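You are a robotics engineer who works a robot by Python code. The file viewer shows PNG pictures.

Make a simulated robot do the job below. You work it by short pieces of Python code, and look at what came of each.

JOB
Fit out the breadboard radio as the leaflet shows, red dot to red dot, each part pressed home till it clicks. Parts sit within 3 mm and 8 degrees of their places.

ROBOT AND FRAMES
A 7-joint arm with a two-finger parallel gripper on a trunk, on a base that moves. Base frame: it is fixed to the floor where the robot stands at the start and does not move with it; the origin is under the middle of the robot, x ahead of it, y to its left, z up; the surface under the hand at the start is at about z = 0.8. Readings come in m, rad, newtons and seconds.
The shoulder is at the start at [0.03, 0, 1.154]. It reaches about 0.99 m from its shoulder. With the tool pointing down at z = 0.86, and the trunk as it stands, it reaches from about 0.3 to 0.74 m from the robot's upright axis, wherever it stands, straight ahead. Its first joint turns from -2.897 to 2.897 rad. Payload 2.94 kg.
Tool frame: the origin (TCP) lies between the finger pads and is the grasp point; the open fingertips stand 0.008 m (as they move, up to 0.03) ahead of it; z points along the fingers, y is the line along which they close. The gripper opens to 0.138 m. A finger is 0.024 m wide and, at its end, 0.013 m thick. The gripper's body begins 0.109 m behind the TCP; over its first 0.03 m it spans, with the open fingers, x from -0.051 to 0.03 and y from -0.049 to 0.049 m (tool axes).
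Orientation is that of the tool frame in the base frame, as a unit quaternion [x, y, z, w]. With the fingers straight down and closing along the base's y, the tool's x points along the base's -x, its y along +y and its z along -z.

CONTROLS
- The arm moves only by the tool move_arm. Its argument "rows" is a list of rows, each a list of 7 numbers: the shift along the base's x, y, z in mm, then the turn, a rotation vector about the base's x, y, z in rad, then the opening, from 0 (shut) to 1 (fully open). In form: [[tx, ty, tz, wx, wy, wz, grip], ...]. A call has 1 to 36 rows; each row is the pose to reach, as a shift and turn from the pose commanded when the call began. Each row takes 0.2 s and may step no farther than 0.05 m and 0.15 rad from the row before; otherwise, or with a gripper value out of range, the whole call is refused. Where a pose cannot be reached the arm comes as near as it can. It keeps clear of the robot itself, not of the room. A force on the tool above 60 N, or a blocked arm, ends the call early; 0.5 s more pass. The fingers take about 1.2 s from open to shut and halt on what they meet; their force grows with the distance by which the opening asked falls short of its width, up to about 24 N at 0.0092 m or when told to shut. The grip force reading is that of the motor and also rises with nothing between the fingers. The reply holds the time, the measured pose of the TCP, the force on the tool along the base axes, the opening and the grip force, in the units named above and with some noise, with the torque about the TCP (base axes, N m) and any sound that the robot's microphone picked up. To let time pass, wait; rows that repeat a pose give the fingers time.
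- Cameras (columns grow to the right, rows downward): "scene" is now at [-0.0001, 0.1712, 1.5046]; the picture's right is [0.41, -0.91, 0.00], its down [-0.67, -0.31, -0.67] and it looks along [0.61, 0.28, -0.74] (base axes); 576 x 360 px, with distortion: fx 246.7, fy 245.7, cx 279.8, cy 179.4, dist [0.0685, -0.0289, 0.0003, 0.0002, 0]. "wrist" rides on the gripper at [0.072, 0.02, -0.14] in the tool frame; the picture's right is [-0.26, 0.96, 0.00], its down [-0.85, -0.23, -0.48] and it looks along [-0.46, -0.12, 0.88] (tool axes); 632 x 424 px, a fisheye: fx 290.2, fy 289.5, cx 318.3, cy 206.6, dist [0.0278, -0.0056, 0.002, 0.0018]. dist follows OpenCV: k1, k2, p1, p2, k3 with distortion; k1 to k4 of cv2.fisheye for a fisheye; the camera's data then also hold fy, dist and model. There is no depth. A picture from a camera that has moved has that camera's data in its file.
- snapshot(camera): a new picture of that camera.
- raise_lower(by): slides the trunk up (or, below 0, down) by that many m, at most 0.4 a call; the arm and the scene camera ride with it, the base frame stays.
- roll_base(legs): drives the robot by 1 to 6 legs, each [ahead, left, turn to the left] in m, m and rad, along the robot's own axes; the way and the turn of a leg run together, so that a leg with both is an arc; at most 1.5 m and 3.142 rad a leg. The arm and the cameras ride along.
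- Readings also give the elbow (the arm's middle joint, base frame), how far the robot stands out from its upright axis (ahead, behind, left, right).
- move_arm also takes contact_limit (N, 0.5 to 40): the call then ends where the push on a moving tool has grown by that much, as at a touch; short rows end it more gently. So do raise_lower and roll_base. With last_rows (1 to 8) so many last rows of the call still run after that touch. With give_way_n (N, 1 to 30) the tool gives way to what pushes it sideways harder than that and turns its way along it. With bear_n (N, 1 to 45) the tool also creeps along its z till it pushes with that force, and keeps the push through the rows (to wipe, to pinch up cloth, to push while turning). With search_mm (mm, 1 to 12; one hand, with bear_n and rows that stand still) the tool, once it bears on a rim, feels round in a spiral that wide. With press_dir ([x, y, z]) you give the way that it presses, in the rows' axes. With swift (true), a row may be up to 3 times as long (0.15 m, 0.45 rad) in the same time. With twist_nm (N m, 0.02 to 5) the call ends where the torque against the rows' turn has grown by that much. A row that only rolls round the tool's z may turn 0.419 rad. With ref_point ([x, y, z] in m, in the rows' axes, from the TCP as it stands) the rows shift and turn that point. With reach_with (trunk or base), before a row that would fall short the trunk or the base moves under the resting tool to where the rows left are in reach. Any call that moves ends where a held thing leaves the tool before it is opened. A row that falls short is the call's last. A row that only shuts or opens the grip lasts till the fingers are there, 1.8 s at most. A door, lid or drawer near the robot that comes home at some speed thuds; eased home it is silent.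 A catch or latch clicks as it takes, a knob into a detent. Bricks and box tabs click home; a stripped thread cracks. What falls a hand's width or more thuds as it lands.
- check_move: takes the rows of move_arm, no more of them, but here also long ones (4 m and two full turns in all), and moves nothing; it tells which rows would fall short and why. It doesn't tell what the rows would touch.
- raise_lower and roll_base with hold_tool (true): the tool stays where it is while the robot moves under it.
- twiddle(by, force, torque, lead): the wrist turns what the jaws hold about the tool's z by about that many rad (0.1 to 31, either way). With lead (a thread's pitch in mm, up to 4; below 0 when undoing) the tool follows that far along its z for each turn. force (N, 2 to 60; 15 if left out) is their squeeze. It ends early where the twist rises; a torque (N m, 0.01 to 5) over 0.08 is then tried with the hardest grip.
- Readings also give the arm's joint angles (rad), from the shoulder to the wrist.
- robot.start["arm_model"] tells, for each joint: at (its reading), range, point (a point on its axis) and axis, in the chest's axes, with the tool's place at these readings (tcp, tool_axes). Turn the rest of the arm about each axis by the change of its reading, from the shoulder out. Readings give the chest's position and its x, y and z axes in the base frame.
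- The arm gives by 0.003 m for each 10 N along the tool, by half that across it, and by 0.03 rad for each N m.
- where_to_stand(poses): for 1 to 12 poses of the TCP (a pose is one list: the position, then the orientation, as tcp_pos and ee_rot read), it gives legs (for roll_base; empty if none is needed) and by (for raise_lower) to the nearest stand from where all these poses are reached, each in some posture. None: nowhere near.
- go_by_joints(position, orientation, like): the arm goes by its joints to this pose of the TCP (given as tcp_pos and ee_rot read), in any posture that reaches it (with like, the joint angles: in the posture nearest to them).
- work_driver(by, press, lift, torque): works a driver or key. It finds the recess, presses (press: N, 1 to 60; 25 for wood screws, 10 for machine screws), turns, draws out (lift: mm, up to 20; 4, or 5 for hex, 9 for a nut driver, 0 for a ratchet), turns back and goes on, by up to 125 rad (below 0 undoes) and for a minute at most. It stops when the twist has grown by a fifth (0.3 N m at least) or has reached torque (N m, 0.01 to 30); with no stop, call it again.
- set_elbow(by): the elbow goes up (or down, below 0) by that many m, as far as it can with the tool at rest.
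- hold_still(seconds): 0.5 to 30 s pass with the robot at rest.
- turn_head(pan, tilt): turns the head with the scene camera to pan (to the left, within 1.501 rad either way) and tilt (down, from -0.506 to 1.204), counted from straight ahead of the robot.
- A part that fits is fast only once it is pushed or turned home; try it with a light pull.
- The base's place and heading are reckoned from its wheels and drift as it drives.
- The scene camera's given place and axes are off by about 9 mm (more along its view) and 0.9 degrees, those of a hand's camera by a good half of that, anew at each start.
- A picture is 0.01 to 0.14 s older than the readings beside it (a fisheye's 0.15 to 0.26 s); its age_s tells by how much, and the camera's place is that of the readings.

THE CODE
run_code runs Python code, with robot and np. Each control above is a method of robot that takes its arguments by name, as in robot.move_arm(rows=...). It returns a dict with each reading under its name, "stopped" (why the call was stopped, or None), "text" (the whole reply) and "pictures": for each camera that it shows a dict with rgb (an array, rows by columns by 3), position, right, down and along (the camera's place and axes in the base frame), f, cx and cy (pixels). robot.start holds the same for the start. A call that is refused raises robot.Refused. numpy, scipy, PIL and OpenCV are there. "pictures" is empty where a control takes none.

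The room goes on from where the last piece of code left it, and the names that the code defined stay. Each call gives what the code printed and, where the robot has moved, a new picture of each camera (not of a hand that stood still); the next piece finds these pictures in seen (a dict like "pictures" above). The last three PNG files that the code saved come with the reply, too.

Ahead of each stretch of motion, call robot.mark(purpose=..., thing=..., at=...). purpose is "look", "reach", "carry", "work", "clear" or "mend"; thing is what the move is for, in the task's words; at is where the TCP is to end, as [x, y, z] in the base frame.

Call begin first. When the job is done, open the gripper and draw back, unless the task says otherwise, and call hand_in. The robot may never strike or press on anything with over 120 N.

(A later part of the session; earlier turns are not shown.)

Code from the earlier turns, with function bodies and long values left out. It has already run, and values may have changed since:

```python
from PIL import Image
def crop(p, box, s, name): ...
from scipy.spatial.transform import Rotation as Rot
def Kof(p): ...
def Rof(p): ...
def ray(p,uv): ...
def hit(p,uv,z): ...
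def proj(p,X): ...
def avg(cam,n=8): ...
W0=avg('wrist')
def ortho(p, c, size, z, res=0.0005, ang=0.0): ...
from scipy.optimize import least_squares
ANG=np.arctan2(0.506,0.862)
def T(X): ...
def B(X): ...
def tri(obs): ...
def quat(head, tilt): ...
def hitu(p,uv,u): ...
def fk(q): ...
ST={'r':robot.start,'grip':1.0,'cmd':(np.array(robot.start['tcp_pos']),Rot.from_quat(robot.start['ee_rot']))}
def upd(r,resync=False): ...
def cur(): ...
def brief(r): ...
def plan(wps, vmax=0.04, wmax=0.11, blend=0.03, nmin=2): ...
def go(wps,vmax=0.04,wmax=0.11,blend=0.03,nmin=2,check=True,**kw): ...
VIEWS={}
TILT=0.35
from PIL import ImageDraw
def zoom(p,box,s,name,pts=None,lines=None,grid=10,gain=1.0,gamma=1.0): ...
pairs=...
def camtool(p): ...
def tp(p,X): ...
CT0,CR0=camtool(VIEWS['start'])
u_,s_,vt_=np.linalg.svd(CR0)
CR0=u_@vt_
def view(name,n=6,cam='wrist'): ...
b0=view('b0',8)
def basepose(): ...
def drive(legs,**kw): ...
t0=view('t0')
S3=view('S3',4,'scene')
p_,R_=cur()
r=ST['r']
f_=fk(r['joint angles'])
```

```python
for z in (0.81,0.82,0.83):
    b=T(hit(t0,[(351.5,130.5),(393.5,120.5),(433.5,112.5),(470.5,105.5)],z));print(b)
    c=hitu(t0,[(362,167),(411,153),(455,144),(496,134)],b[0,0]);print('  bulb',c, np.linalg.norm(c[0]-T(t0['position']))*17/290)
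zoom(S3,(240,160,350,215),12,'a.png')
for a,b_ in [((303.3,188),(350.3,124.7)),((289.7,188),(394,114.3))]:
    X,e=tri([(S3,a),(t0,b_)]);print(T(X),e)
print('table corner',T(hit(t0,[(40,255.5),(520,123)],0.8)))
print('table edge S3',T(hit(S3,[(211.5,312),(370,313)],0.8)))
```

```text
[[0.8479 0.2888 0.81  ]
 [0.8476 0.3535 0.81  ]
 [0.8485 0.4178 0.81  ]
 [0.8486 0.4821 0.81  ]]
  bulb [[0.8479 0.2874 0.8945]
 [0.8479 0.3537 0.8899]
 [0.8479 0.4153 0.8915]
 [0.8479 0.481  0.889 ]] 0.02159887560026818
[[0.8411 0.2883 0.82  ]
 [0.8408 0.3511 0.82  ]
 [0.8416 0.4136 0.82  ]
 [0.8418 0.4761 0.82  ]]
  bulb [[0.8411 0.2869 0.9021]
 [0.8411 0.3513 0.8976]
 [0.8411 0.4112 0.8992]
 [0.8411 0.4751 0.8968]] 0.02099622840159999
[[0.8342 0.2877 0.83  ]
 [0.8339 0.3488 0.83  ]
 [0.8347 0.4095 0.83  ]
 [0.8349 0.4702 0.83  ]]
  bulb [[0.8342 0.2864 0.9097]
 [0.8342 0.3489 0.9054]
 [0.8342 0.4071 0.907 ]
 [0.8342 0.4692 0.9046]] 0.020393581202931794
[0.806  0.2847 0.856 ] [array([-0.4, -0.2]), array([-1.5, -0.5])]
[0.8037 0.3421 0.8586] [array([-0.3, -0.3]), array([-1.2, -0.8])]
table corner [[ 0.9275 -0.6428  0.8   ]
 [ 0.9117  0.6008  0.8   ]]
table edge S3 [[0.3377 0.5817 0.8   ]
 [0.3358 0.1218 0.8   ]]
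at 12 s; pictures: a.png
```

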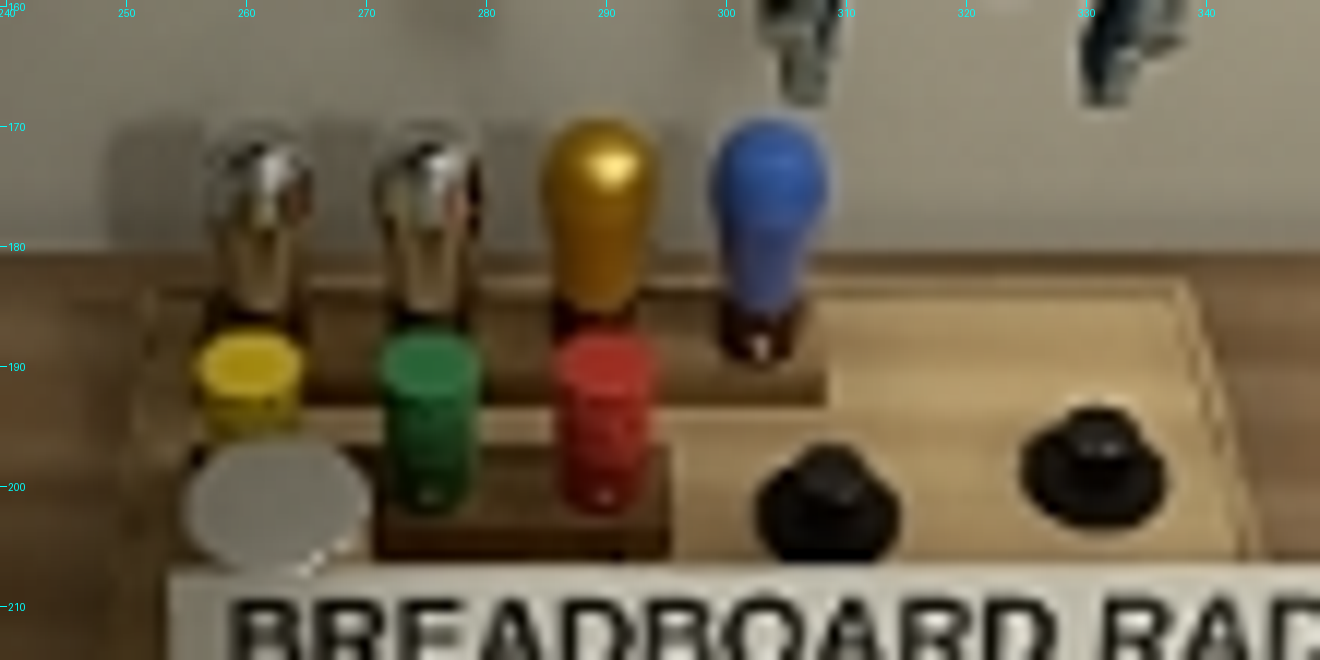

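```python
TILT=0.42
RV=quat(ANG,TILT)
robot.mark(purpose="reach",thing="blue valve",at=list(map(float,B([0.836,0.288,0.912]))))
wps=[(B([0.805,0.288,0.985]),RV,0.37)]
print(robot.check_move(rows=plan(wps))['text'])
go(wps,vmax=0.03)
t1=view('t1');print(T(t1['tcp']),t1['drift'],(t1['R']*RV.inv()).as_rotvec());crop(t1,(0,0,632,424),2.2,'a.png')
zoom(t1,(250,0,550,220),5,'b.png')
```

```text
every row is in reach
t 13.4 stop None tcpT [0.8047 0.2878 0.9856] F [0.5 1.  0.5] Tq [-0.02  0.   -0.05] w 0.0523 gf 0.1
   q [-0.031, 0.984, 0.066, 1.129, -0.141, 0.618, 0.157] elbowT [0.378 0.257 1.385] baseT [0.0288 0.2475] 0.527 chest z 1.2144 {"joints allow a turn about the tool's z of": [3.491, -3.665]}
    ["joints allow a turn about the tool's z of: [3.491, -3.665]"]
[0.8054 0.29   0.9844] 0.0 [-0.0012  0.0024 -0.0043]
at 13 s; pictures: scene, wrist, a.png, b.png
```

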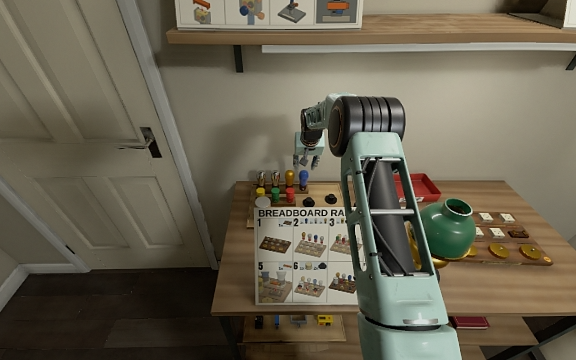

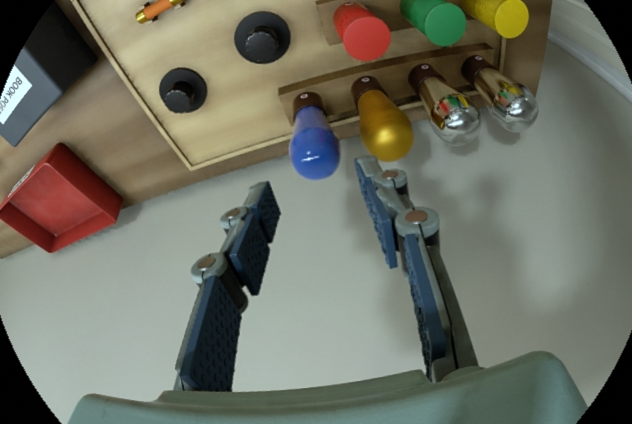

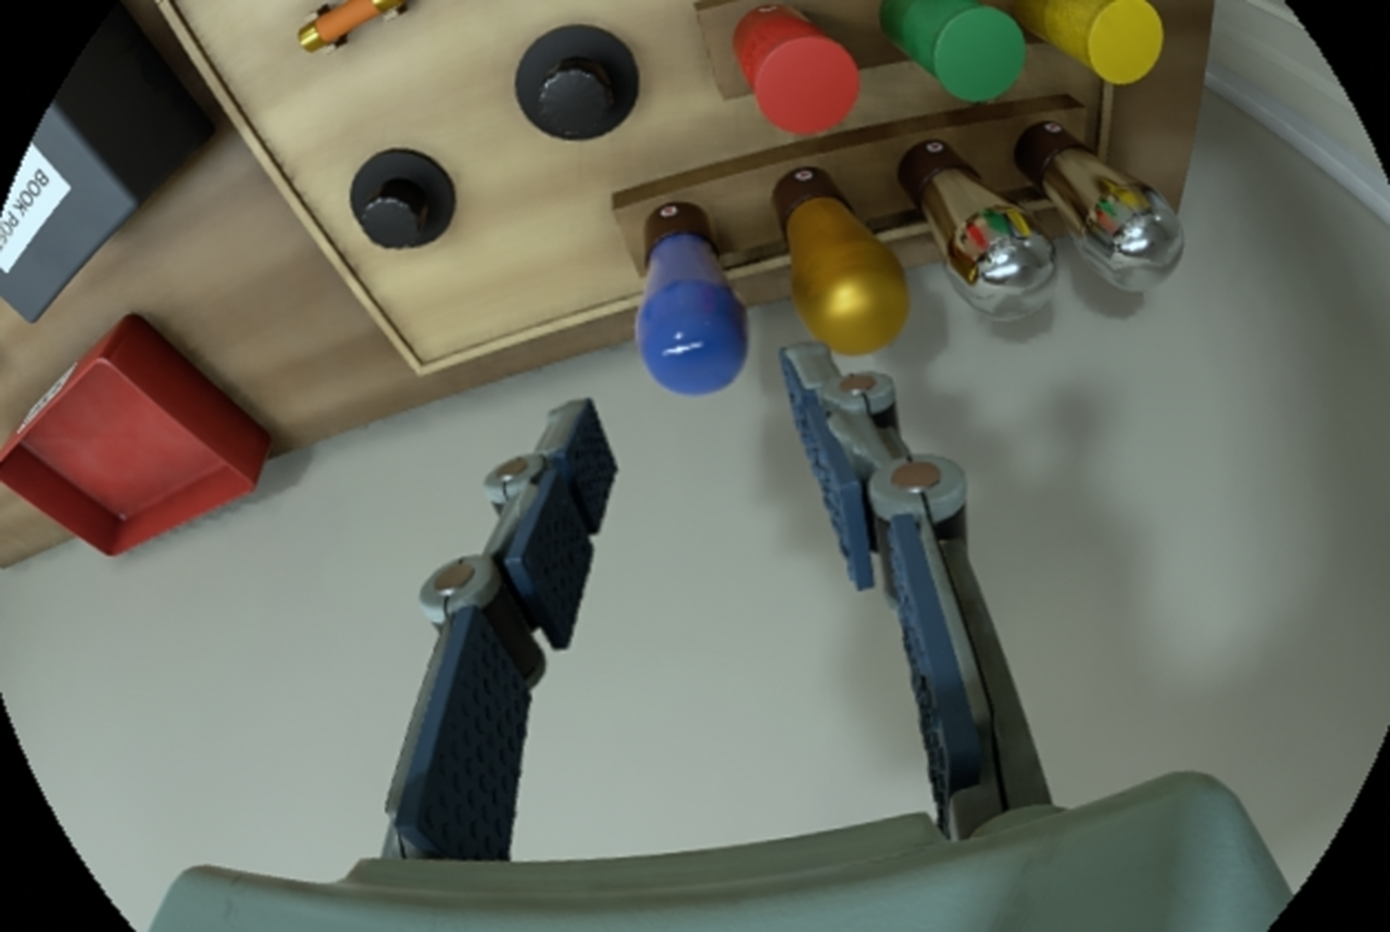

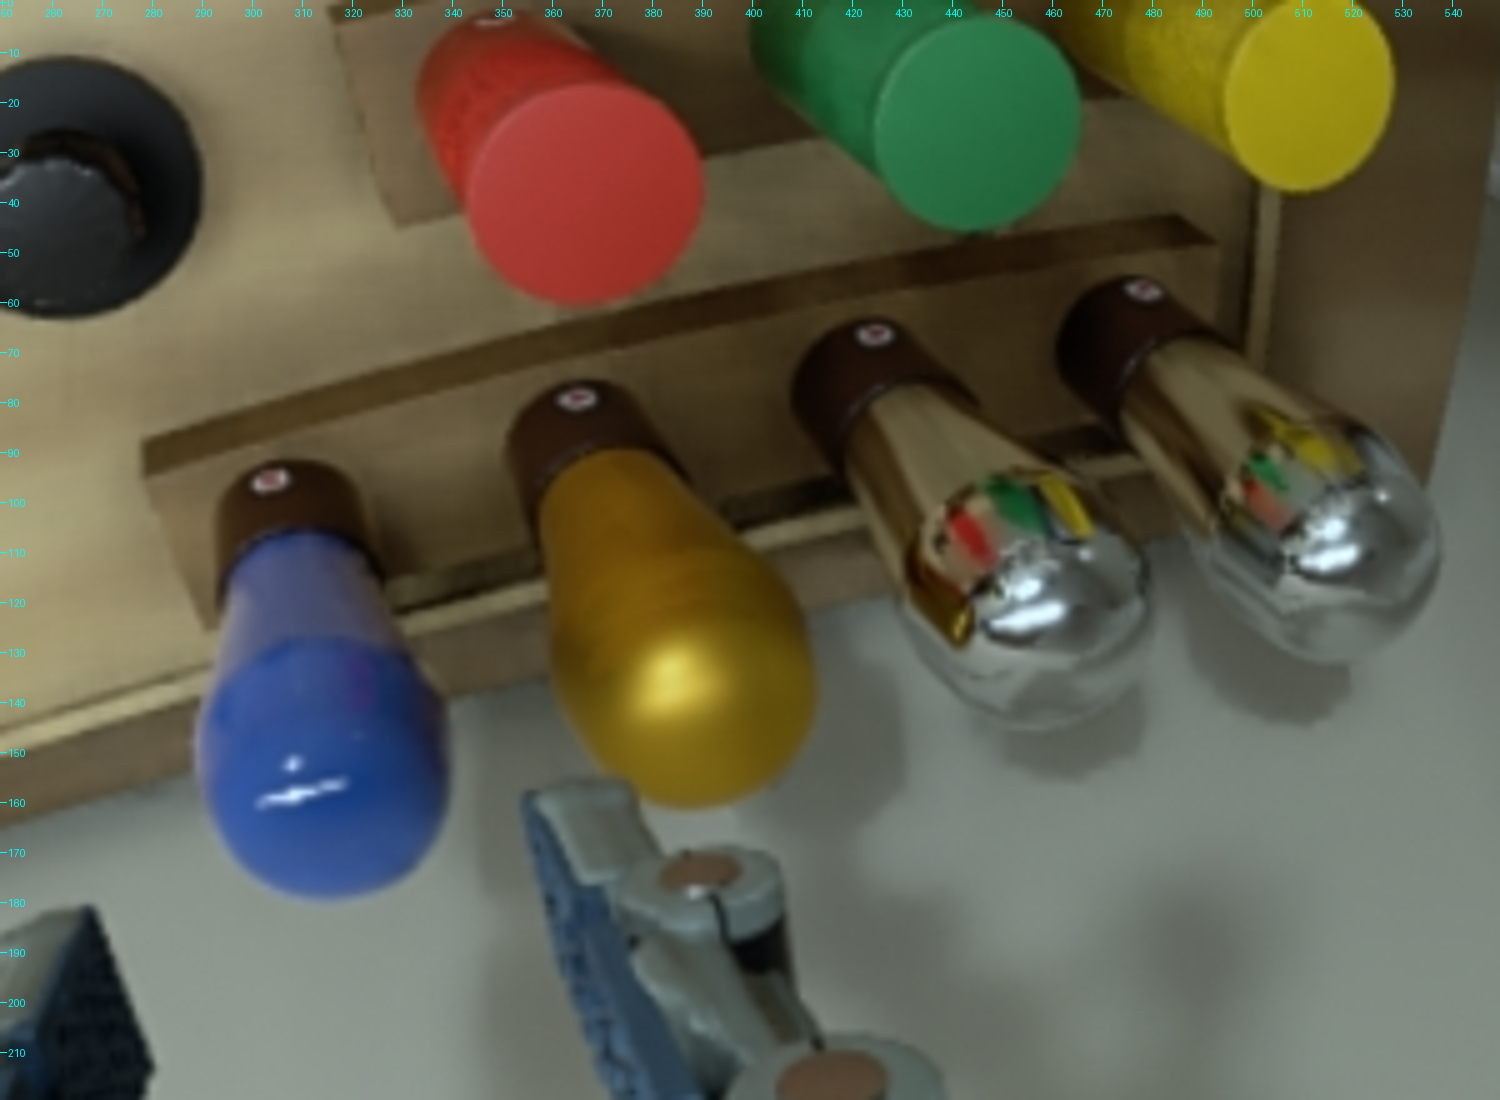

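```python
def mont(ims,name,cols=None):
    cols=cols or len(ims);w=max(i.width for i in ims);h=max(i.height for i in ims);rows=-(-len(ims)//cols)
    M=Image.new('RGB',(w*cols,h*rows))
    for k,i in enumerate(ims): M.paste(i,((k%cols)*w,(k//cols)*h))
    M.save(name)
st=VIEWS['start']
mont([zoom(st,(150,200,230,290),9,None,gamma=.7),zoom(st,(425,140,505,230),9,None,gamma=.7)],'a.png')
mont([zoom(b0,(200,175,280,265),9,None,gamma=.7),zoom(b0,(360,140,440,230),9,None,gamma=.7)],'b.png')
mont([zoom(t1,(215,170,295,260),9,None,gamma=.6),zoom(t1,(340,145,420,235),9,None,gamma=.6)],'c.png')
```

```text
at 13 s; pictures: a.png, b.png, c.png
```

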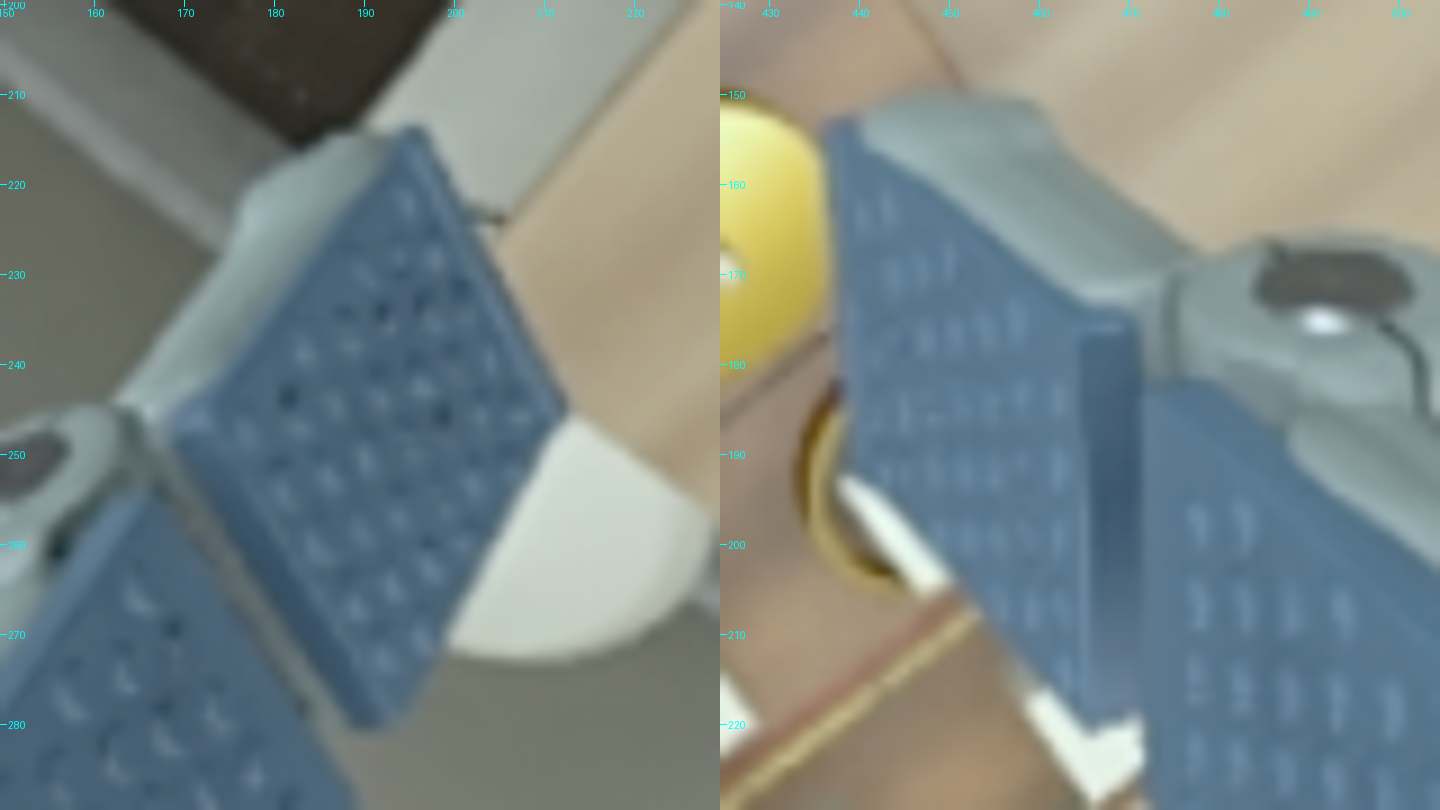

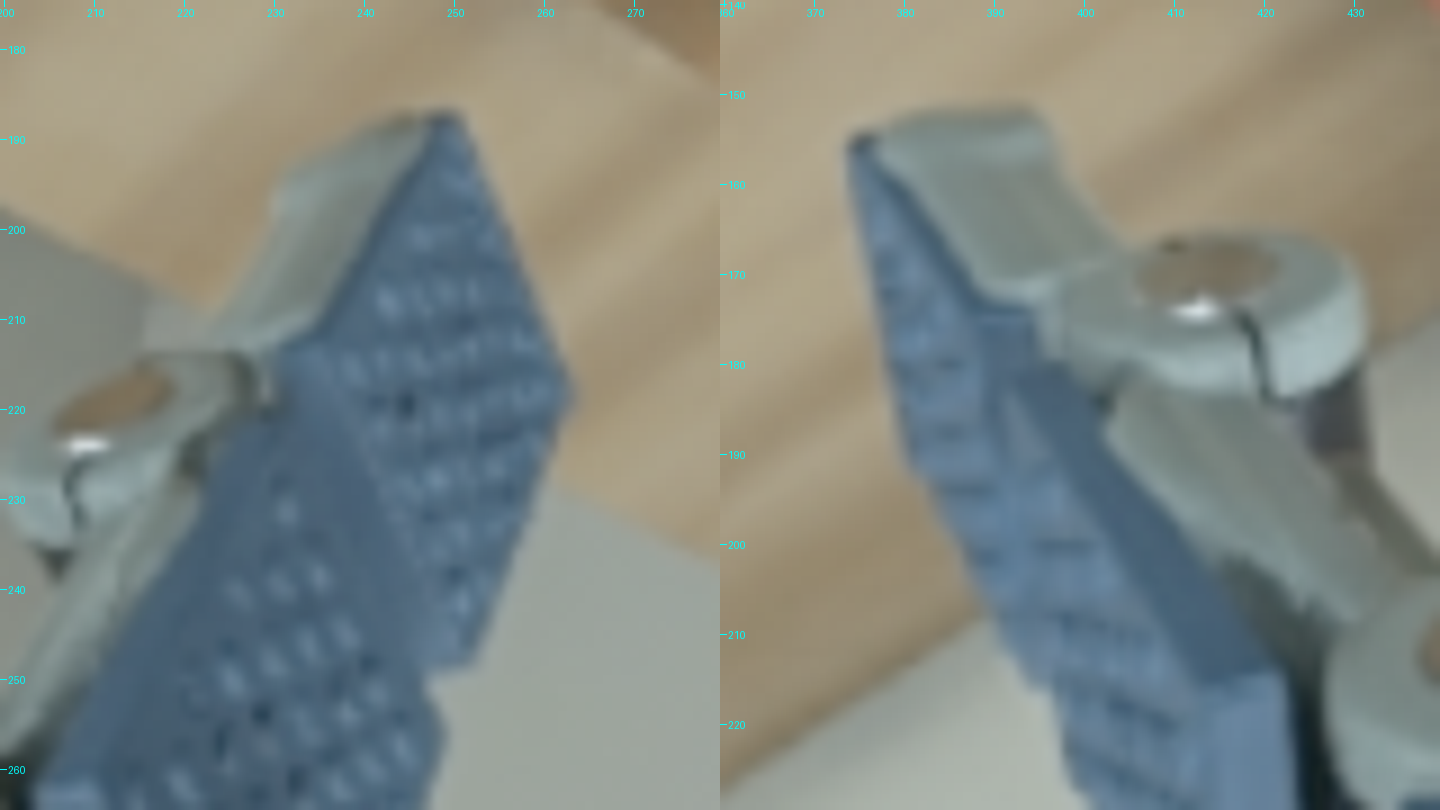

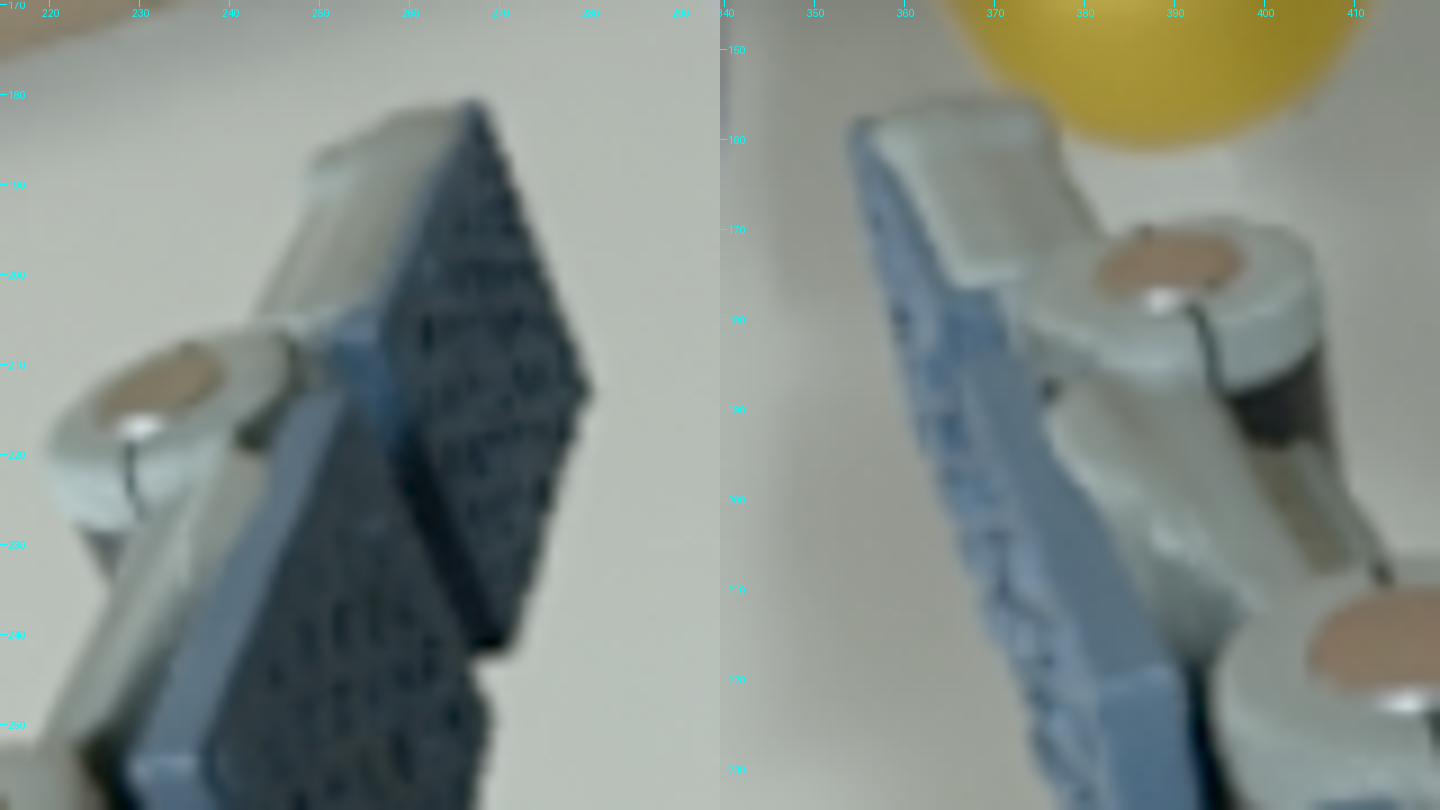

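```python
from scipy.ndimage import map_coordinates, gaussian_filter
def blob(p,uv,r=3.5,sign=1,ch=None):
    g=p['rgb'].astype(float);g=g.mean(2) if ch is None else g[...,ch]
    g=g*sign;u=np.array(uv,float)
    for it in range(6):
        yy,xx=np.mgrid[-r:r+.01:.25,-r:r+.01:.25];m=xx**2+yy**2<=r*r
        v=map_coordinates(g,[u[1]+yy,u[0]+xx],order=1);lo=np.percentile(v[m],25);hi=v[m].max()
        w=np.clip((v-lo)/(hi-lo)-0.25,0,0.4)*m;u=u+[(w*xx).sum()/w.sum(),(w*yy).sum()/w.sum()]
    return u
def edges(p,uv,n,rng=2.5):
    img=p['rgb'].astype(float);ts=np.arange(-rng-1,rng+1.01,.25)
    P=uv[:,None,:]+n[:,None,:]*ts[None,:,None]
    if 'spl' not in p:
        from scipy.ndimage import spline_filter
        p['spl']=[spline_filter(gaussian_filter(img[...,c],0.5),3) for c in range(3)]
    v=np.stack([map_coordinates(p['spl'][c],[P[...,1],P[...,0]],order=3,prefilter=False,mode='nearest') for c in range(3)],-1)
    g=np.linalg.norm(v[:,4:]-v[:,:-4],axis=2);tt=ts[2:-2]
    k=np.clip(g[:,1:-1].argmax(1)+1,1,len(tt)-2);i=np.arange(len(uv));a,b,c=g[i,k-1],g[i,k],g[i,k+1]
    off=tt[k]+.25*np.clip(.5*(a-c)/(a-2*b+c-1e-9),-1,1)
    return uv+n*off[:,None],b
def circ(c,r,a0=0,a1=360,n=48):
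    a=np.radians(np.linspace(a0,a1,n));return B(np.array(c)+r*np.c_[np.cos(a),np.sin(a),0*a])
def curve_edges(p,X,rng=2.5,thr=6):
    uv=proj(p,X);t=np.gradient(uv,axis=0);n=np.c_[t[:,1],-t[:,0]];n/=np.linalg.norm(n,axis=1,keepdims=True)
    e,g=edges(p,uv,n,rng);H,W=p['rgb'].shape[:2];ok=(g>thr)&(uv[:,0]>3)&(uv[:,1]>3)&(uv[:,0]<W-4)&(uv[:,1]<H-4)
    return e[ok]
def fitcirc(p,c,r,a0=0,a1=360,rng=3,fixr=False,thr=6):
    c=np.array(c,float)
    for rg in (rng,min(rng,2),1.2):
        e=curve_edges(p,circ(c,r,a0,a1),rg,thr);X=T(hit(p,e,c[2]))[:,:2]
        s=least_squares(lambda q:(np.linalg.norm(X-q[:2],axis=1)-(r if fixr else q[2]))*1000,[c[0],c[1],r],loss='cauchy',f_scale=.3)
        c[:2]=s.x[:2];r=r if fixr else s.x[2]
    return c,r,np.median(np.abs(s.fun))
OBS={}
def add(f,v,uv): OBS.setdefault(f,{})[v]=np.array(uv,float)
for k,(a,b_) in enumerate([((350.3,124.7),(303.5,95.5)),((394,114.3),(364.7,79)),((435,105),(424.3,66.3)),((473,97.3),(478,57.5))]):
    add('dot%d'%k,'t0',blob(t0,a,4,1,0));add('dot%d'%k,'t1',blob(t1,b_,4.8,1,0))
    print(OBS['dot%d'%k]);add('dot%d'%k,'t0',a);add('dot%d'%k,'t1',b_)
for nm,a,b_,z,r in [('red',(400.5,91.3),(366.5,38.3),0.875,0.0165),('green',(450.3,81),(445,24.3),0.875,0.0165),('yel',(494.7,74),(511.3,17.7),0.875,0.0165),('k1',(322.5,81),(262,37),0.81,0.026),('k2',(257.7,115),(182.5,90),0.81,0.026)]:
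    for v,uv in (('t0',a),('t1',b_)):
        p=VIEWS[v];c,rr,e=fitcirc(p,T(hit(p,[uv],z))[0],r);add(nm,v,proj(p,B(c))[0]);print(nm,v,c,round(rr,4),round(e,2))
add('traycorner','t0',(253.3,175.7));add('traycorner','t1',(191,168))
add('rack1','t0',(330.3,117.3));add('rack1','t1',(277.7,87.3))
holes={'s4':[(277,159),(284.3,158.2),(276.7,164.7),(285.3,165.3)],'s3':[(316.5,125.3),(324.3,125),(315.5,132.2),(325,132.7)],'s2':[(362.5,88.7),(370.7,88.2),(360.7,96),(370.3,97)],'s1':[(411.7,51),(420,51.3),(409.5,59),(418.8,61)],'c3':[(277.3,88.8),(286,87.8),(276.7,96.7),(287,97.2)],'c2':[(320.8,49),(330.2,48.3),(319.6,57.3),(330.5,58.5)]}
HB={k:np.array([blob(b0,h,2.8,-1) for h in v]) for k,v in holes.items()}
for k,v in HB.items(): X=T(hit(b0,v,0.845));print(k,X.mean(0),((X-X.mean(0))[:,:2]*1000).round(1).tolist())
zoom(st,(350,195,460,305),10,'a.png')
for f,o in OBS.items():
    X,e=tri([(VIEWS[v],uv) for v,uv in o.items()]);print(f,T(X),e)
```

```text
{'t0': array([350.3728, 124.2658]), 't1': array([303.374 ,  95.1499])}
{'t0': array([393.3992, 111.8616]), 't1': array([364.8872,  78.448 ])}
{'t0': array([435.2081, 103.2168]), 't1': array([424.6476,  65.7052])}
{'t0': array([473.6727,  96.6983]), 't1': array([478.5209,  55.9921])}
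red t0 [0.7658 0.3505 0.875 ] 0.0179 0.12
red t1 [0.765  0.3481 0.875 ] 0.0179 0.08
green t0 [0.7649 0.4137 0.875 ] 0.0179 0.18
green t1 [0.764  0.4116 0.875 ] 0.018 0.07
yel t0 [0.764  0.4771 0.875 ] 0.018 0.13
yel t1 [0.7631 0.4752 0.875 ] 0.0181 0.12
k1 t0 [0.7605 0.2663 0.81  ] 0.0268 0.32
k1 t1 [0.7617 0.2653 0.81  ] 0.0266 0.2
k2 t0 [0.7821 0.1679 0.81  ] 0.027 0.31
k2 t1 [0.7831 0.1675 0.81  ] 0.0271 0.38
s4 [ 0.6679 -0.4704  0.845 ] [[-7.3, 0.2], [-0.4, 8.2], [-1.3, -8.0], [9.0, -0.4]]
s3 [ 0.6707 -0.3945  0.845 ] [[-7.5, 0.4], [-0.5, 7.8], [-1.0, -8.1], [9.0, -0.1]]
s2 [ 0.6736 -0.3184  0.845 ] [[-7.2, 0.2], [-0.5, 7.9], [-1.1, -7.9], [8.8, -0.2]]
s1 [ 0.6763 -0.2428  0.845 ] [[-7.5, 0.3], [-0.5, 8.0], [-1.0, -7.9], [8.9, -0.4]]
c3 [ 0.5989 -0.3883  0.845 ] [[-7.3, 0.3], [-0.5, 8.2], [-1.0, -7.9], [8.8, -0.6]]
c2 [ 0.6016 -0.3186  0.845 ] [[-7.3, 0.3], [-0.5, 8.0], [-1.1, -7.9], [8.9, -0.4]]
dot0 [0.8197 0.2871 0.8379] [array([-0.1,  0.4]), array([ 0.1, -0.6])]
dot1 [0.8139 0.346  0.8463] [array([-0.4,  0.5]), array([ 0.5, -0.8])]
dot2 [0.8236 0.4114 0.8287] [array([-0.7,  0.2]), array([ 0.9, -0.3])]
dot3 [0.8304 0.4816 0.8157] [array([-0.3, -0.1]), array([0.4, 0.2])]
red [0.7605 0.3469 0.8853] [array([-0.6,  0.4]), array([ 0.9, -0.7])]
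green [0.7631 0.4113 0.8777] [array([-0.8, -0. ]), array([1.2, 0. ])]
yel [0.7638 0.4767 0.8743] [array([-0.5, -0.3]), array([0.8, 0.5])]
k1 [0.7612 0.2658 0.8098] [array([-0.3,  0.5]), array([ 0.3, -0.7])]
k2 [0.7829 0.1674 0.8094] [array([-0.1,  0.3]), array([ 0. , -0.4])]
traycorner [0.882  0.1198 0.8128] [array([0. , 0.3]), array([-0.1, -0.4])]
rack1 [0.814  0.2634 0.8161] [array([-0.2,  0.5]), array([ 0.1, -0.7])]
at 13 s; pictures: a.png
```

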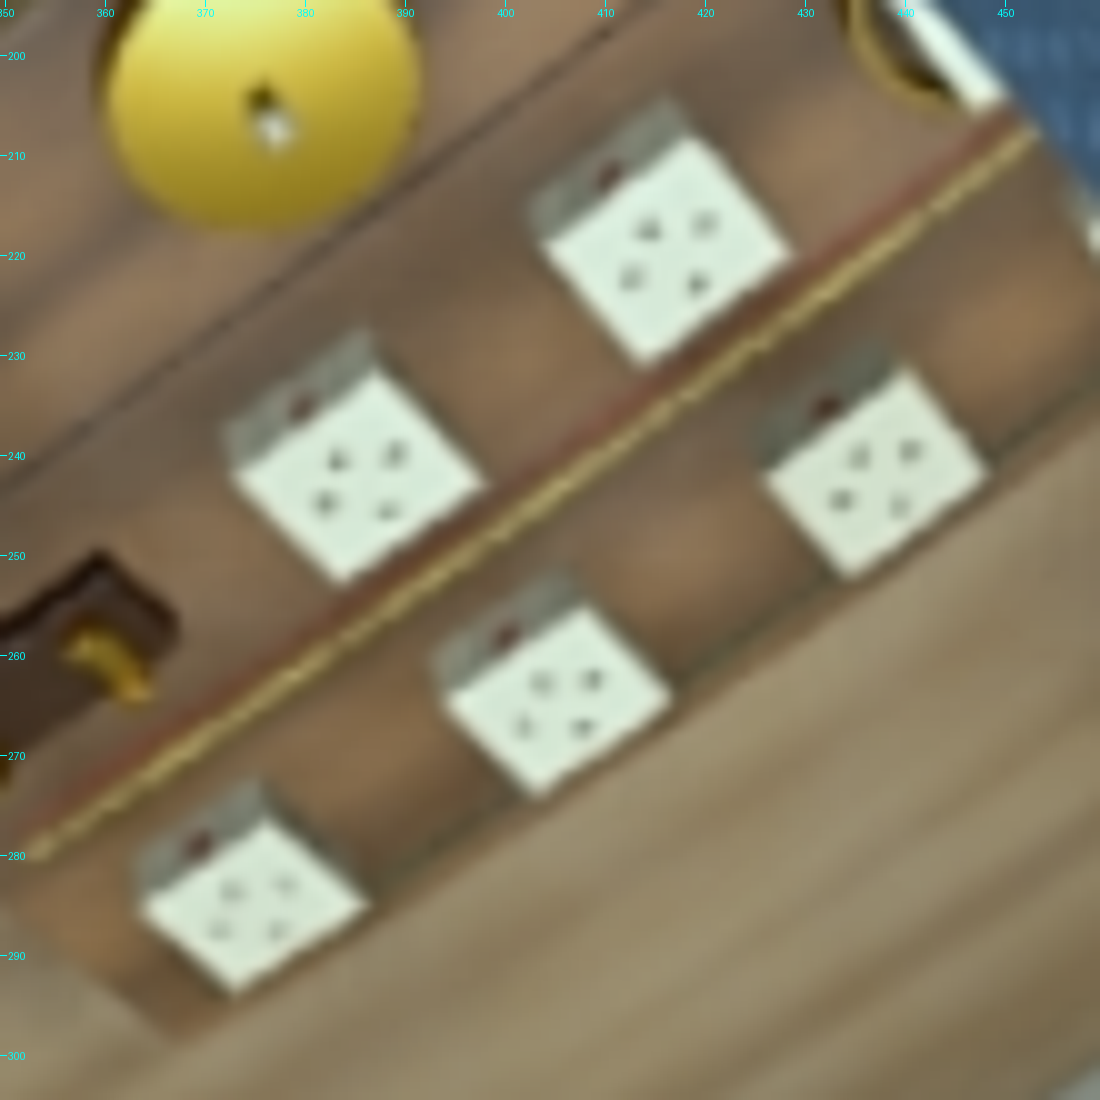

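```python
hs={'s4':[(372.7,283.5),(378,283),(371.5,287.6),(377.2,287.6)],'s3':[(403.7,262.8),(408.8,262.4),(401.8,267),(407.8,267.2)],'s2':[(435.4,240.2),(440.5,239.5),(433.6,244.5),(439.4,245)],'c3':[(383.2,240.5),(389,239.8),(382,244.7),(388.3,245.6)],'c2':[(414.3,217.4),(420,216.7),(412.6,222.3),(419.2,223)]}
for k,v in hs.items():
    add(k,'start',np.mean([blob(st,h,2.0,-1) for h in v],0));add(k,'b0',HB[k].mean(0))
add('tcorner','start',(380,351));add('tcorner','b0',(316.5,254.7))
add('sticker','start',blob(st,(306,241.7),7,1,0));add('sticker','b0',blob(b0,(172.5,103.5),8.5,1,0))
GROUP={'s4':'s','s3':'s','s2':'s','c3':'s','c2':'s','dot0':'d','dot1':'d','dot2':'d','dot3':'d','red':'c','green':'c','yel':'c','k1':'k','k2':'k'}
FING={0.1377:([(196.2,213.4),(212.9,245.3),(193.6,280.1),(151.3,251.3)],[(436.1,153.1),(438.5,191.7),(465.4,220.9),(492.6,170.9)]),
0.0754:([(250.6,186.9),(263.6,218.6),(252.2,248.1),(212.1,219.2)],[(373.4,154.8),(380.3,190.8),(394.2,215.7),(413.6,169.9)]),
0.0523:([(268.3,180.6),(280.4,213.2),(271.6,242.2),(232.3,212.3)],[(353.5,158.1),(361.5,192.5),(370.1,217.3),(389.5,173.8)])}
INTR={k:st[k] for k in ['f','fy','cx','cy','dist','model']}
def mkcam(tcp,R,he,base=None):
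    p=dict(base or INTR);M=R.as_matrix()@Rot.from_rotvec(he[3:6]).as_matrix()@CR0
    p.update(position=tcp+R.apply(CT0+he[:3]),right=M[:,0],down=M[:,1],along=M[:,2],tcp=tcp,R=R);return p
def BA(use_f=True,use_s=True):
    vs=sorted({v for o in OBS.values() for v in o});fs=[f for f in OBS if len(OBS[f])>1];ws=list(FING)
    X0=np.array([tri([(VIEWS[v],uv) for v,uv in OBS[f].items()])[0] for f in fs])
    x0=np.r_[np.zeros(6),np.zeros(6*len(vs)),X0.ravel(),[0.012,0.027,0.001,0.013,0.013,-0.03],[0.008+(0.1377-w)*0.2 for w in ws],np.zeros(len(ws))]
    def un(x):
        i=6+6*len(vs);j=i+3*len(fs);return x[:6],x[6:i].reshape(-1,6),x[i:j].reshape(-1,3),x[j:j+6],x[j+6:j+6+len(ws)],x[j+6+len(ws):]
    def f(x,parts=False):
        he,dv,X,g,zt,dw=un(x);r0=list(he[:3]/0.004)+list(he[3:]/0.007)+list((dv[:,:3]/0.0007).ravel())+list((dv[:,3:]/0.0015).ravel())
        cams={v:mkcam(VIEWS[v]['tcp']+d[:3],Rot.from_rotvec(d[3:])*VIEWS[v]['R'],he) for v,d in zip(vs,dv)}
        r1=[];gz={}
        for fn,Xi in zip(fs,X):
            for v,uv in OBS[fn].items(): r1+=list((proj(cams[v],Xi)[0]-uv)/(0.25 if fn in GROUP else 0.6))
            if fn in GROUP: gz.setdefault(GROUP[fn],[]).append(Xi[2])
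        for z in gz.values(): r1+=list((np.array(z)-np.mean(z))/0.0002)
        c=mkcam(np.zeros(3),Rot.identity(),he);r2=[]
        for w,z,d in zip(ws,zt,dw):
            for s,o in zip((-1,1),FING[w]):
                y=w/2+g[2]+d;Pn=[[g[0],s*y,z],[-g[0],s*y,z],[-g[0],s*y,z-g[1]],[g[3],s*(y+g[4]),z+g[5]]]
                r2+=list(((proj(c,Pn)-np.array(o))/0.6).ravel())
        r3=[(g[0]-0.012)/0.0005,g[2]/0.002,(zt[0]-0.008)/0.001]+list(dw/0.0004)
        if parts: return r0,r1,r2,r3
        return np.r_[r0,np.array(r1)*(1 if use_s else 1e-3),np.array(r2)*(1 if use_f else 1e-3),r3]
    s=least_squares(f,x0,x_scale=0.001,loss='soft_l1',f_scale=2);he,dv,X,g,zt,dw=un(s.x)
    sd=np.sqrt(np.diag(np.linalg.pinv(s.jac.T@s.jac)))[:6]
    print('he',he*1000,'sd',sd*1000,'rms',[round(float(np.sqrt(np.mean(np.square(a)))),2) for a in f(s.x,True)]);print(' g',g,'zt',zt,'dw',dw)
    return he,dict(zip(vs,dv)),dict(zip(fs,X))
BA(True,False);BA(False,True);HE,DV,PX=BA()
for k,v in DV.items(): print(k,v*1000)
for k,v in PX.items(): print(k,T(v))
```

```text
he [-5.1131  2.4469  4.8644 -0.8957 22.4811  2.0745] sd [1.2255 0.8429 2.0927 4.0985 7.126  2.4758] rms [0.68, 2.34, 0.96, 0.45]
 g [ 0.0117  0.0339  0.0013  0.012   0.0139 -0.0359] zt [0.0077 0.0279 0.0303] dw [ 0.0002 -0.     -0.0001]
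he [-2.719  -0.0295  2.2014  0.5887  6.714  -2.15  ] sd [3.8593 3.9947 3.9165 4.6278 5.5002 3.9983] rms [0.51, 0.39, 5.5, 0.0]
 g [ 0.012   0.036   0.      0.017   0.0105 -0.0465] zt [0.008  0.0239 0.026 ] dw [0. 0. 0.]
he [-3.9091  2.2621  5.2107 -1.7785 14.4294  1.4687] sd [0.879  0.616  2.0598 2.9552 4.5407 1.8319] rms [0.71, 0.36, 1.03, 0.53]
 g [ 0.0117  0.0337  0.0013  0.0123  0.0138 -0.0358] zt [0.0076 0.0275 0.0299] dw [ 0.0003 -0.0001 -0.0002]
b0 [ 0.0481 -0.2217 -0.1111 -0.3605  0.0783  0.3897]
start [-0.0481  0.2217  0.1111  0.6236 -0.0849 -0.1406]
t0 [ 1.1675 -0.2017  0.3185  0.1581 -1.2991 -0.3708]
t1 [-1.1675  0.2017 -0.3185 -0.1522  0.8002 -0.0062]
dot0 [0.8248 0.2898 0.826 ]
dot1 [0.8241 0.3514 0.8261]
dot2 [0.8233 0.4129 0.826 ]
dot3 [0.8225 0.4745 0.826 ]
red [0.7641 0.3503 0.8773]
green [0.7633 0.4118 0.8773]
yel [0.7625 0.4736 0.8773]
k1 [0.7637 0.2682 0.8006]
k2 [0.7852 0.169  0.8006]
traycorner [0.8863 0.12   0.8014]
rack1 [0.8186 0.2655 0.8039]
s4 [ 0.6715 -0.4702  0.835 ]
s3 [ 0.6742 -0.3938  0.835 ]
s2 [ 0.6775 -0.3172  0.835 ]
c3 [ 0.602 -0.388  0.835]
c2 [ 0.6051 -0.3174  0.835 ]
tcorner [ 0.9138 -0.6386  0.8024]
sticker [ 0.5023 -0.4956  0.8198]
at 13 s; pictures: none, as the robot has not moved
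```

```python
from scipy.spatial import ConvexHull
def cal(v):
    p=VIEWS[v];d=DV.get(v,np.zeros(6));return mkcam(p['tcp']+d[:3],Rot.from_rotvec(d[3:])*p['R'],HE,p)
def revpts(c,prof,n=90,ax=None):
    a=np.linspace(0,2*np.pi,n,endpoint=False)
    P=np.concatenate([np.c_[r*np.cos(a),r*np.sin(a),0*a+z] for z,r in prof])
    if ax is not None: P=Rot.from_rotvec([ax[0],ax[1],0]).apply(P)
    return B(P+np.array(c))
def hull(p,X):
    uv=proj(p,X);return uv,ConvexHull(uv)
def hull_edges(p,X,rng=2.5,thr=6,step=1.5):
    uv,h=hull(p,X);L=uv[np.r_[h.vertices,h.vertices[0]]];s=np.r_[0,np.cumsum(np.linalg.norm(np.diff(L,axis=0),axis=1))]
    t=np.arange(0,s[-1],step);q=np.c_[np.interp(t,s,L[:,0]),np.interp(t,s,L[:,1])]
    tg=np.roll(q,-1,0)-np.roll(q,1,0);n=np.c_[tg[:,1],-tg[:,0]];n/=np.linalg.norm(n,axis=1,keepdims=True)
    e,g=edges(p,q,n,rng);ok=(g>thr)&(q[:,1]>3);return e[ok]
def hull_res(p,X,e):
    uv,h=hull(p,X);return (e@h.equations[:,:2].T+h.equations[:,2]).max(1)
def hull_line(p,X):
    uv,h=hull(p,X);return uv[np.r_[h.vertices,h.vertices[0]]]
def bulbprof(R,zc,a,rn,zn): return [(zn,rn)]+[(zc+a*np.sin(t),R*np.cos(t)) for t in np.linspace(-0.3,1.55,16)]
c0,c1=cal('t0'),cal('t1')
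z0=0.820
x=np.array([0.839,0.2898,0.838,0.3514,0.021,0.075,0.025,0.0135,0.0145,0.022])
def vm(x,k): 
    c=[x[2*k],x[2*k+1],z0];return revpts(c,bulbprof(x[4],x[5],x[6],x[7],x[9])),revpts(c,[(0,x[8]),(x[9],x[8])]),c
for rng in (4,2.5,1.5):
    E=[]
    for p in (c0,c1):
        for k in (0,1):
            Xb,Xs,c=vm(x,k);E.append((p,k,0,hull_edges(p,Xb,rng)))
            e=hull_edges(p,Xs,rng);e=e[hull_res(p,Xb,e)>1.5];E.append((p,k,1,e))
    s=least_squares(lambda x:np.concatenate([hull_res(p,vm(x,k)[j],e) for p,k,j,e in E]),x,x_scale=.001,loss='cauchy',f_scale=.4);x=s.x
print(x,np.median(abs(s.fun)))
for p,fn,box in((c1,'a.png',(280,65,420,190)),(c0,'b.png',(330,100,440,190))):
    zoom(p,box,8,fn,lines=[hull_line(p,vm(x,k)[j]) for k in (0,1) for j in (0,1)],pts=np.concatenate([e for q,k,j,e in E if q is p]))
def cylhit(p,uv,c,r):
    o=T(p['position'])-np.array(c);d=T(ray(p,uv))[0];a=d[:2]@d[:2];b=o[:2]@d[:2];cc=o[:2]@o[:2]-r*r
    t=(-b-np.sqrt(b*b-a*cc))/a;X=o+t*d;return np.degrees(np.arctan2(-X[1],-X[0])),X[2]
for k in (0,1):
    for v,p in (('t0',c0),('t1',c1)): print(k,v,cylhit(p,OBS['dot%d'%k][v],vm(x,k)[2],x[8]))
VX=x
```

```text
[0.8396 0.2901 0.8388 0.3511 0.021  0.0745 0.0277 0.0138 0.0154 0.0267] 0.3165802039440564
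0 t0 (np.float64(1.7981502941656033), np.float64(0.006682592619173866))
0 t1 (np.float64(0.49356123242942407), np.float64(0.007175038660255595))
1 t0 (np.float64(-1.2563437841195995), np.float64(0.007519272640811037))
1 t1 (np.float64(0.25537795132913227), np.float64(0.007043225557027022))
at 13 s; pictures: a.png, b.png
```

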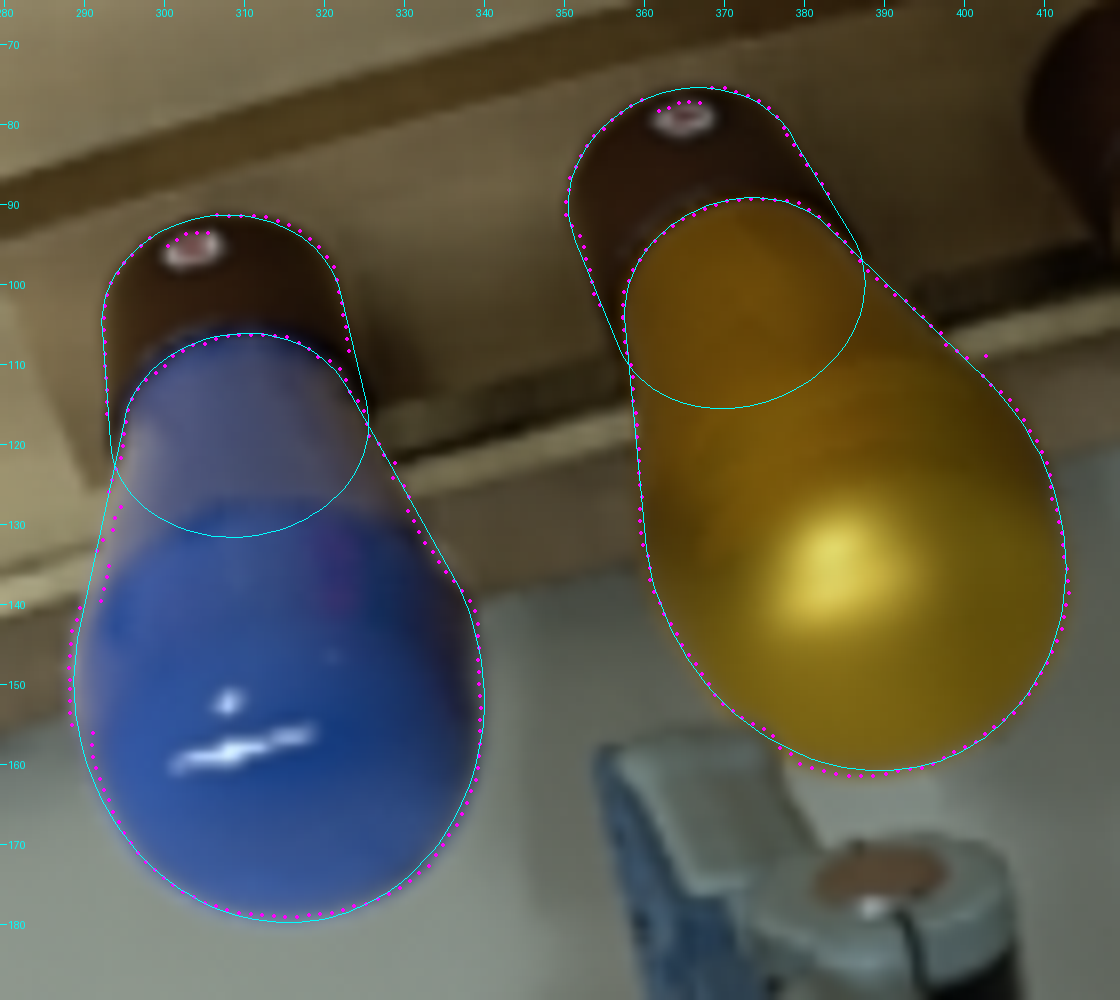

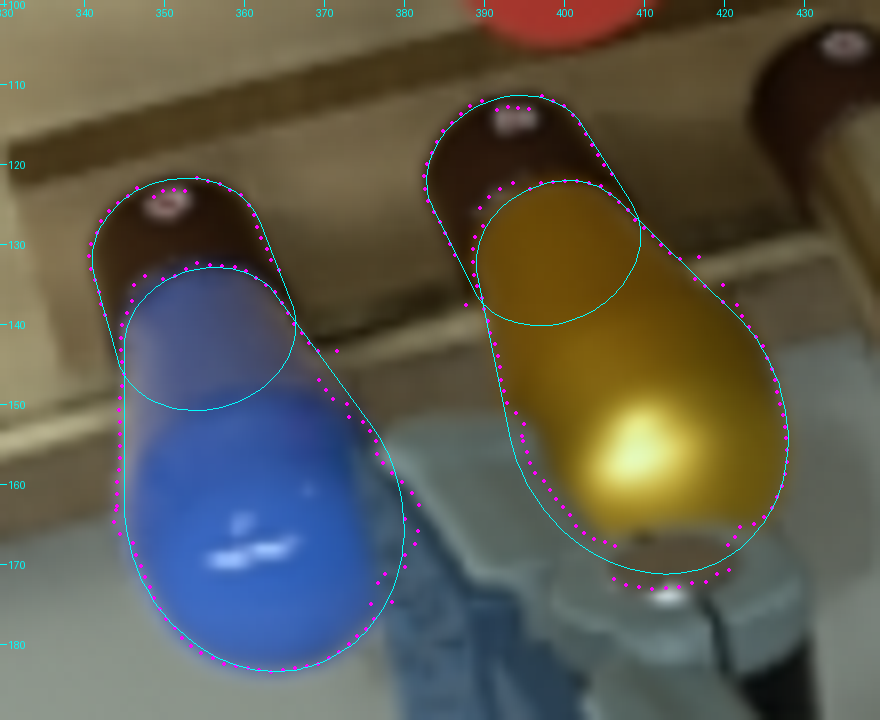

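```python
def bias(p):
    # commanded pose minus the pose as the hand camera has it
    return ST['cmd'][0]-p['tcp']
eq=B([0.8396,0.2901,0.8945])
g=eq-RV.apply([0,0,0.019]);bs=bias(c1);print(T(g),T(bs))
print(robot.check_move(rows=plan([(g+bs,RV,0.34)]))['text'])
go([(g+bs-RV.apply([0,0,0.026]),RV,0.34)],vmax=0.02)
t2=view('t2');c2=cal('t2');print(T(t2['tcp']))
x=VX
zoom(c2,(200,60,500,280),5,'a.png',lines=[hull_line(c2,vm(x,k)[j]) for k in (0,1) for j in (0,1)])
```

```text
[0.8319 0.2901 0.9118] [ 0.0005 -0.0027  0.001 ]
every row is in reach
t 14.7 stop None tcpT [0.8216 0.2857 0.9364] F [ 0.4  0.6 -0.1] Tq [ 0.01  0.03 -0.01] w 0.0485 gf 0.0
   q [-0.033, 1.112, 0.063, 1.025, -0.141, 0.588, 0.152] elbowT [0.397 0.259 1.345] baseT [0.0288 0.2475] 0.527 chest z 1.2144 {"joints allow a turn about the tool's z of": [3.316, -3.491]}
    ["joints allow a turn about the tool's z of: [3.316, -3.491]"]
[0.8219 0.2887 0.9348]
at 15 s; pictures: scene, wrist, a.png
```

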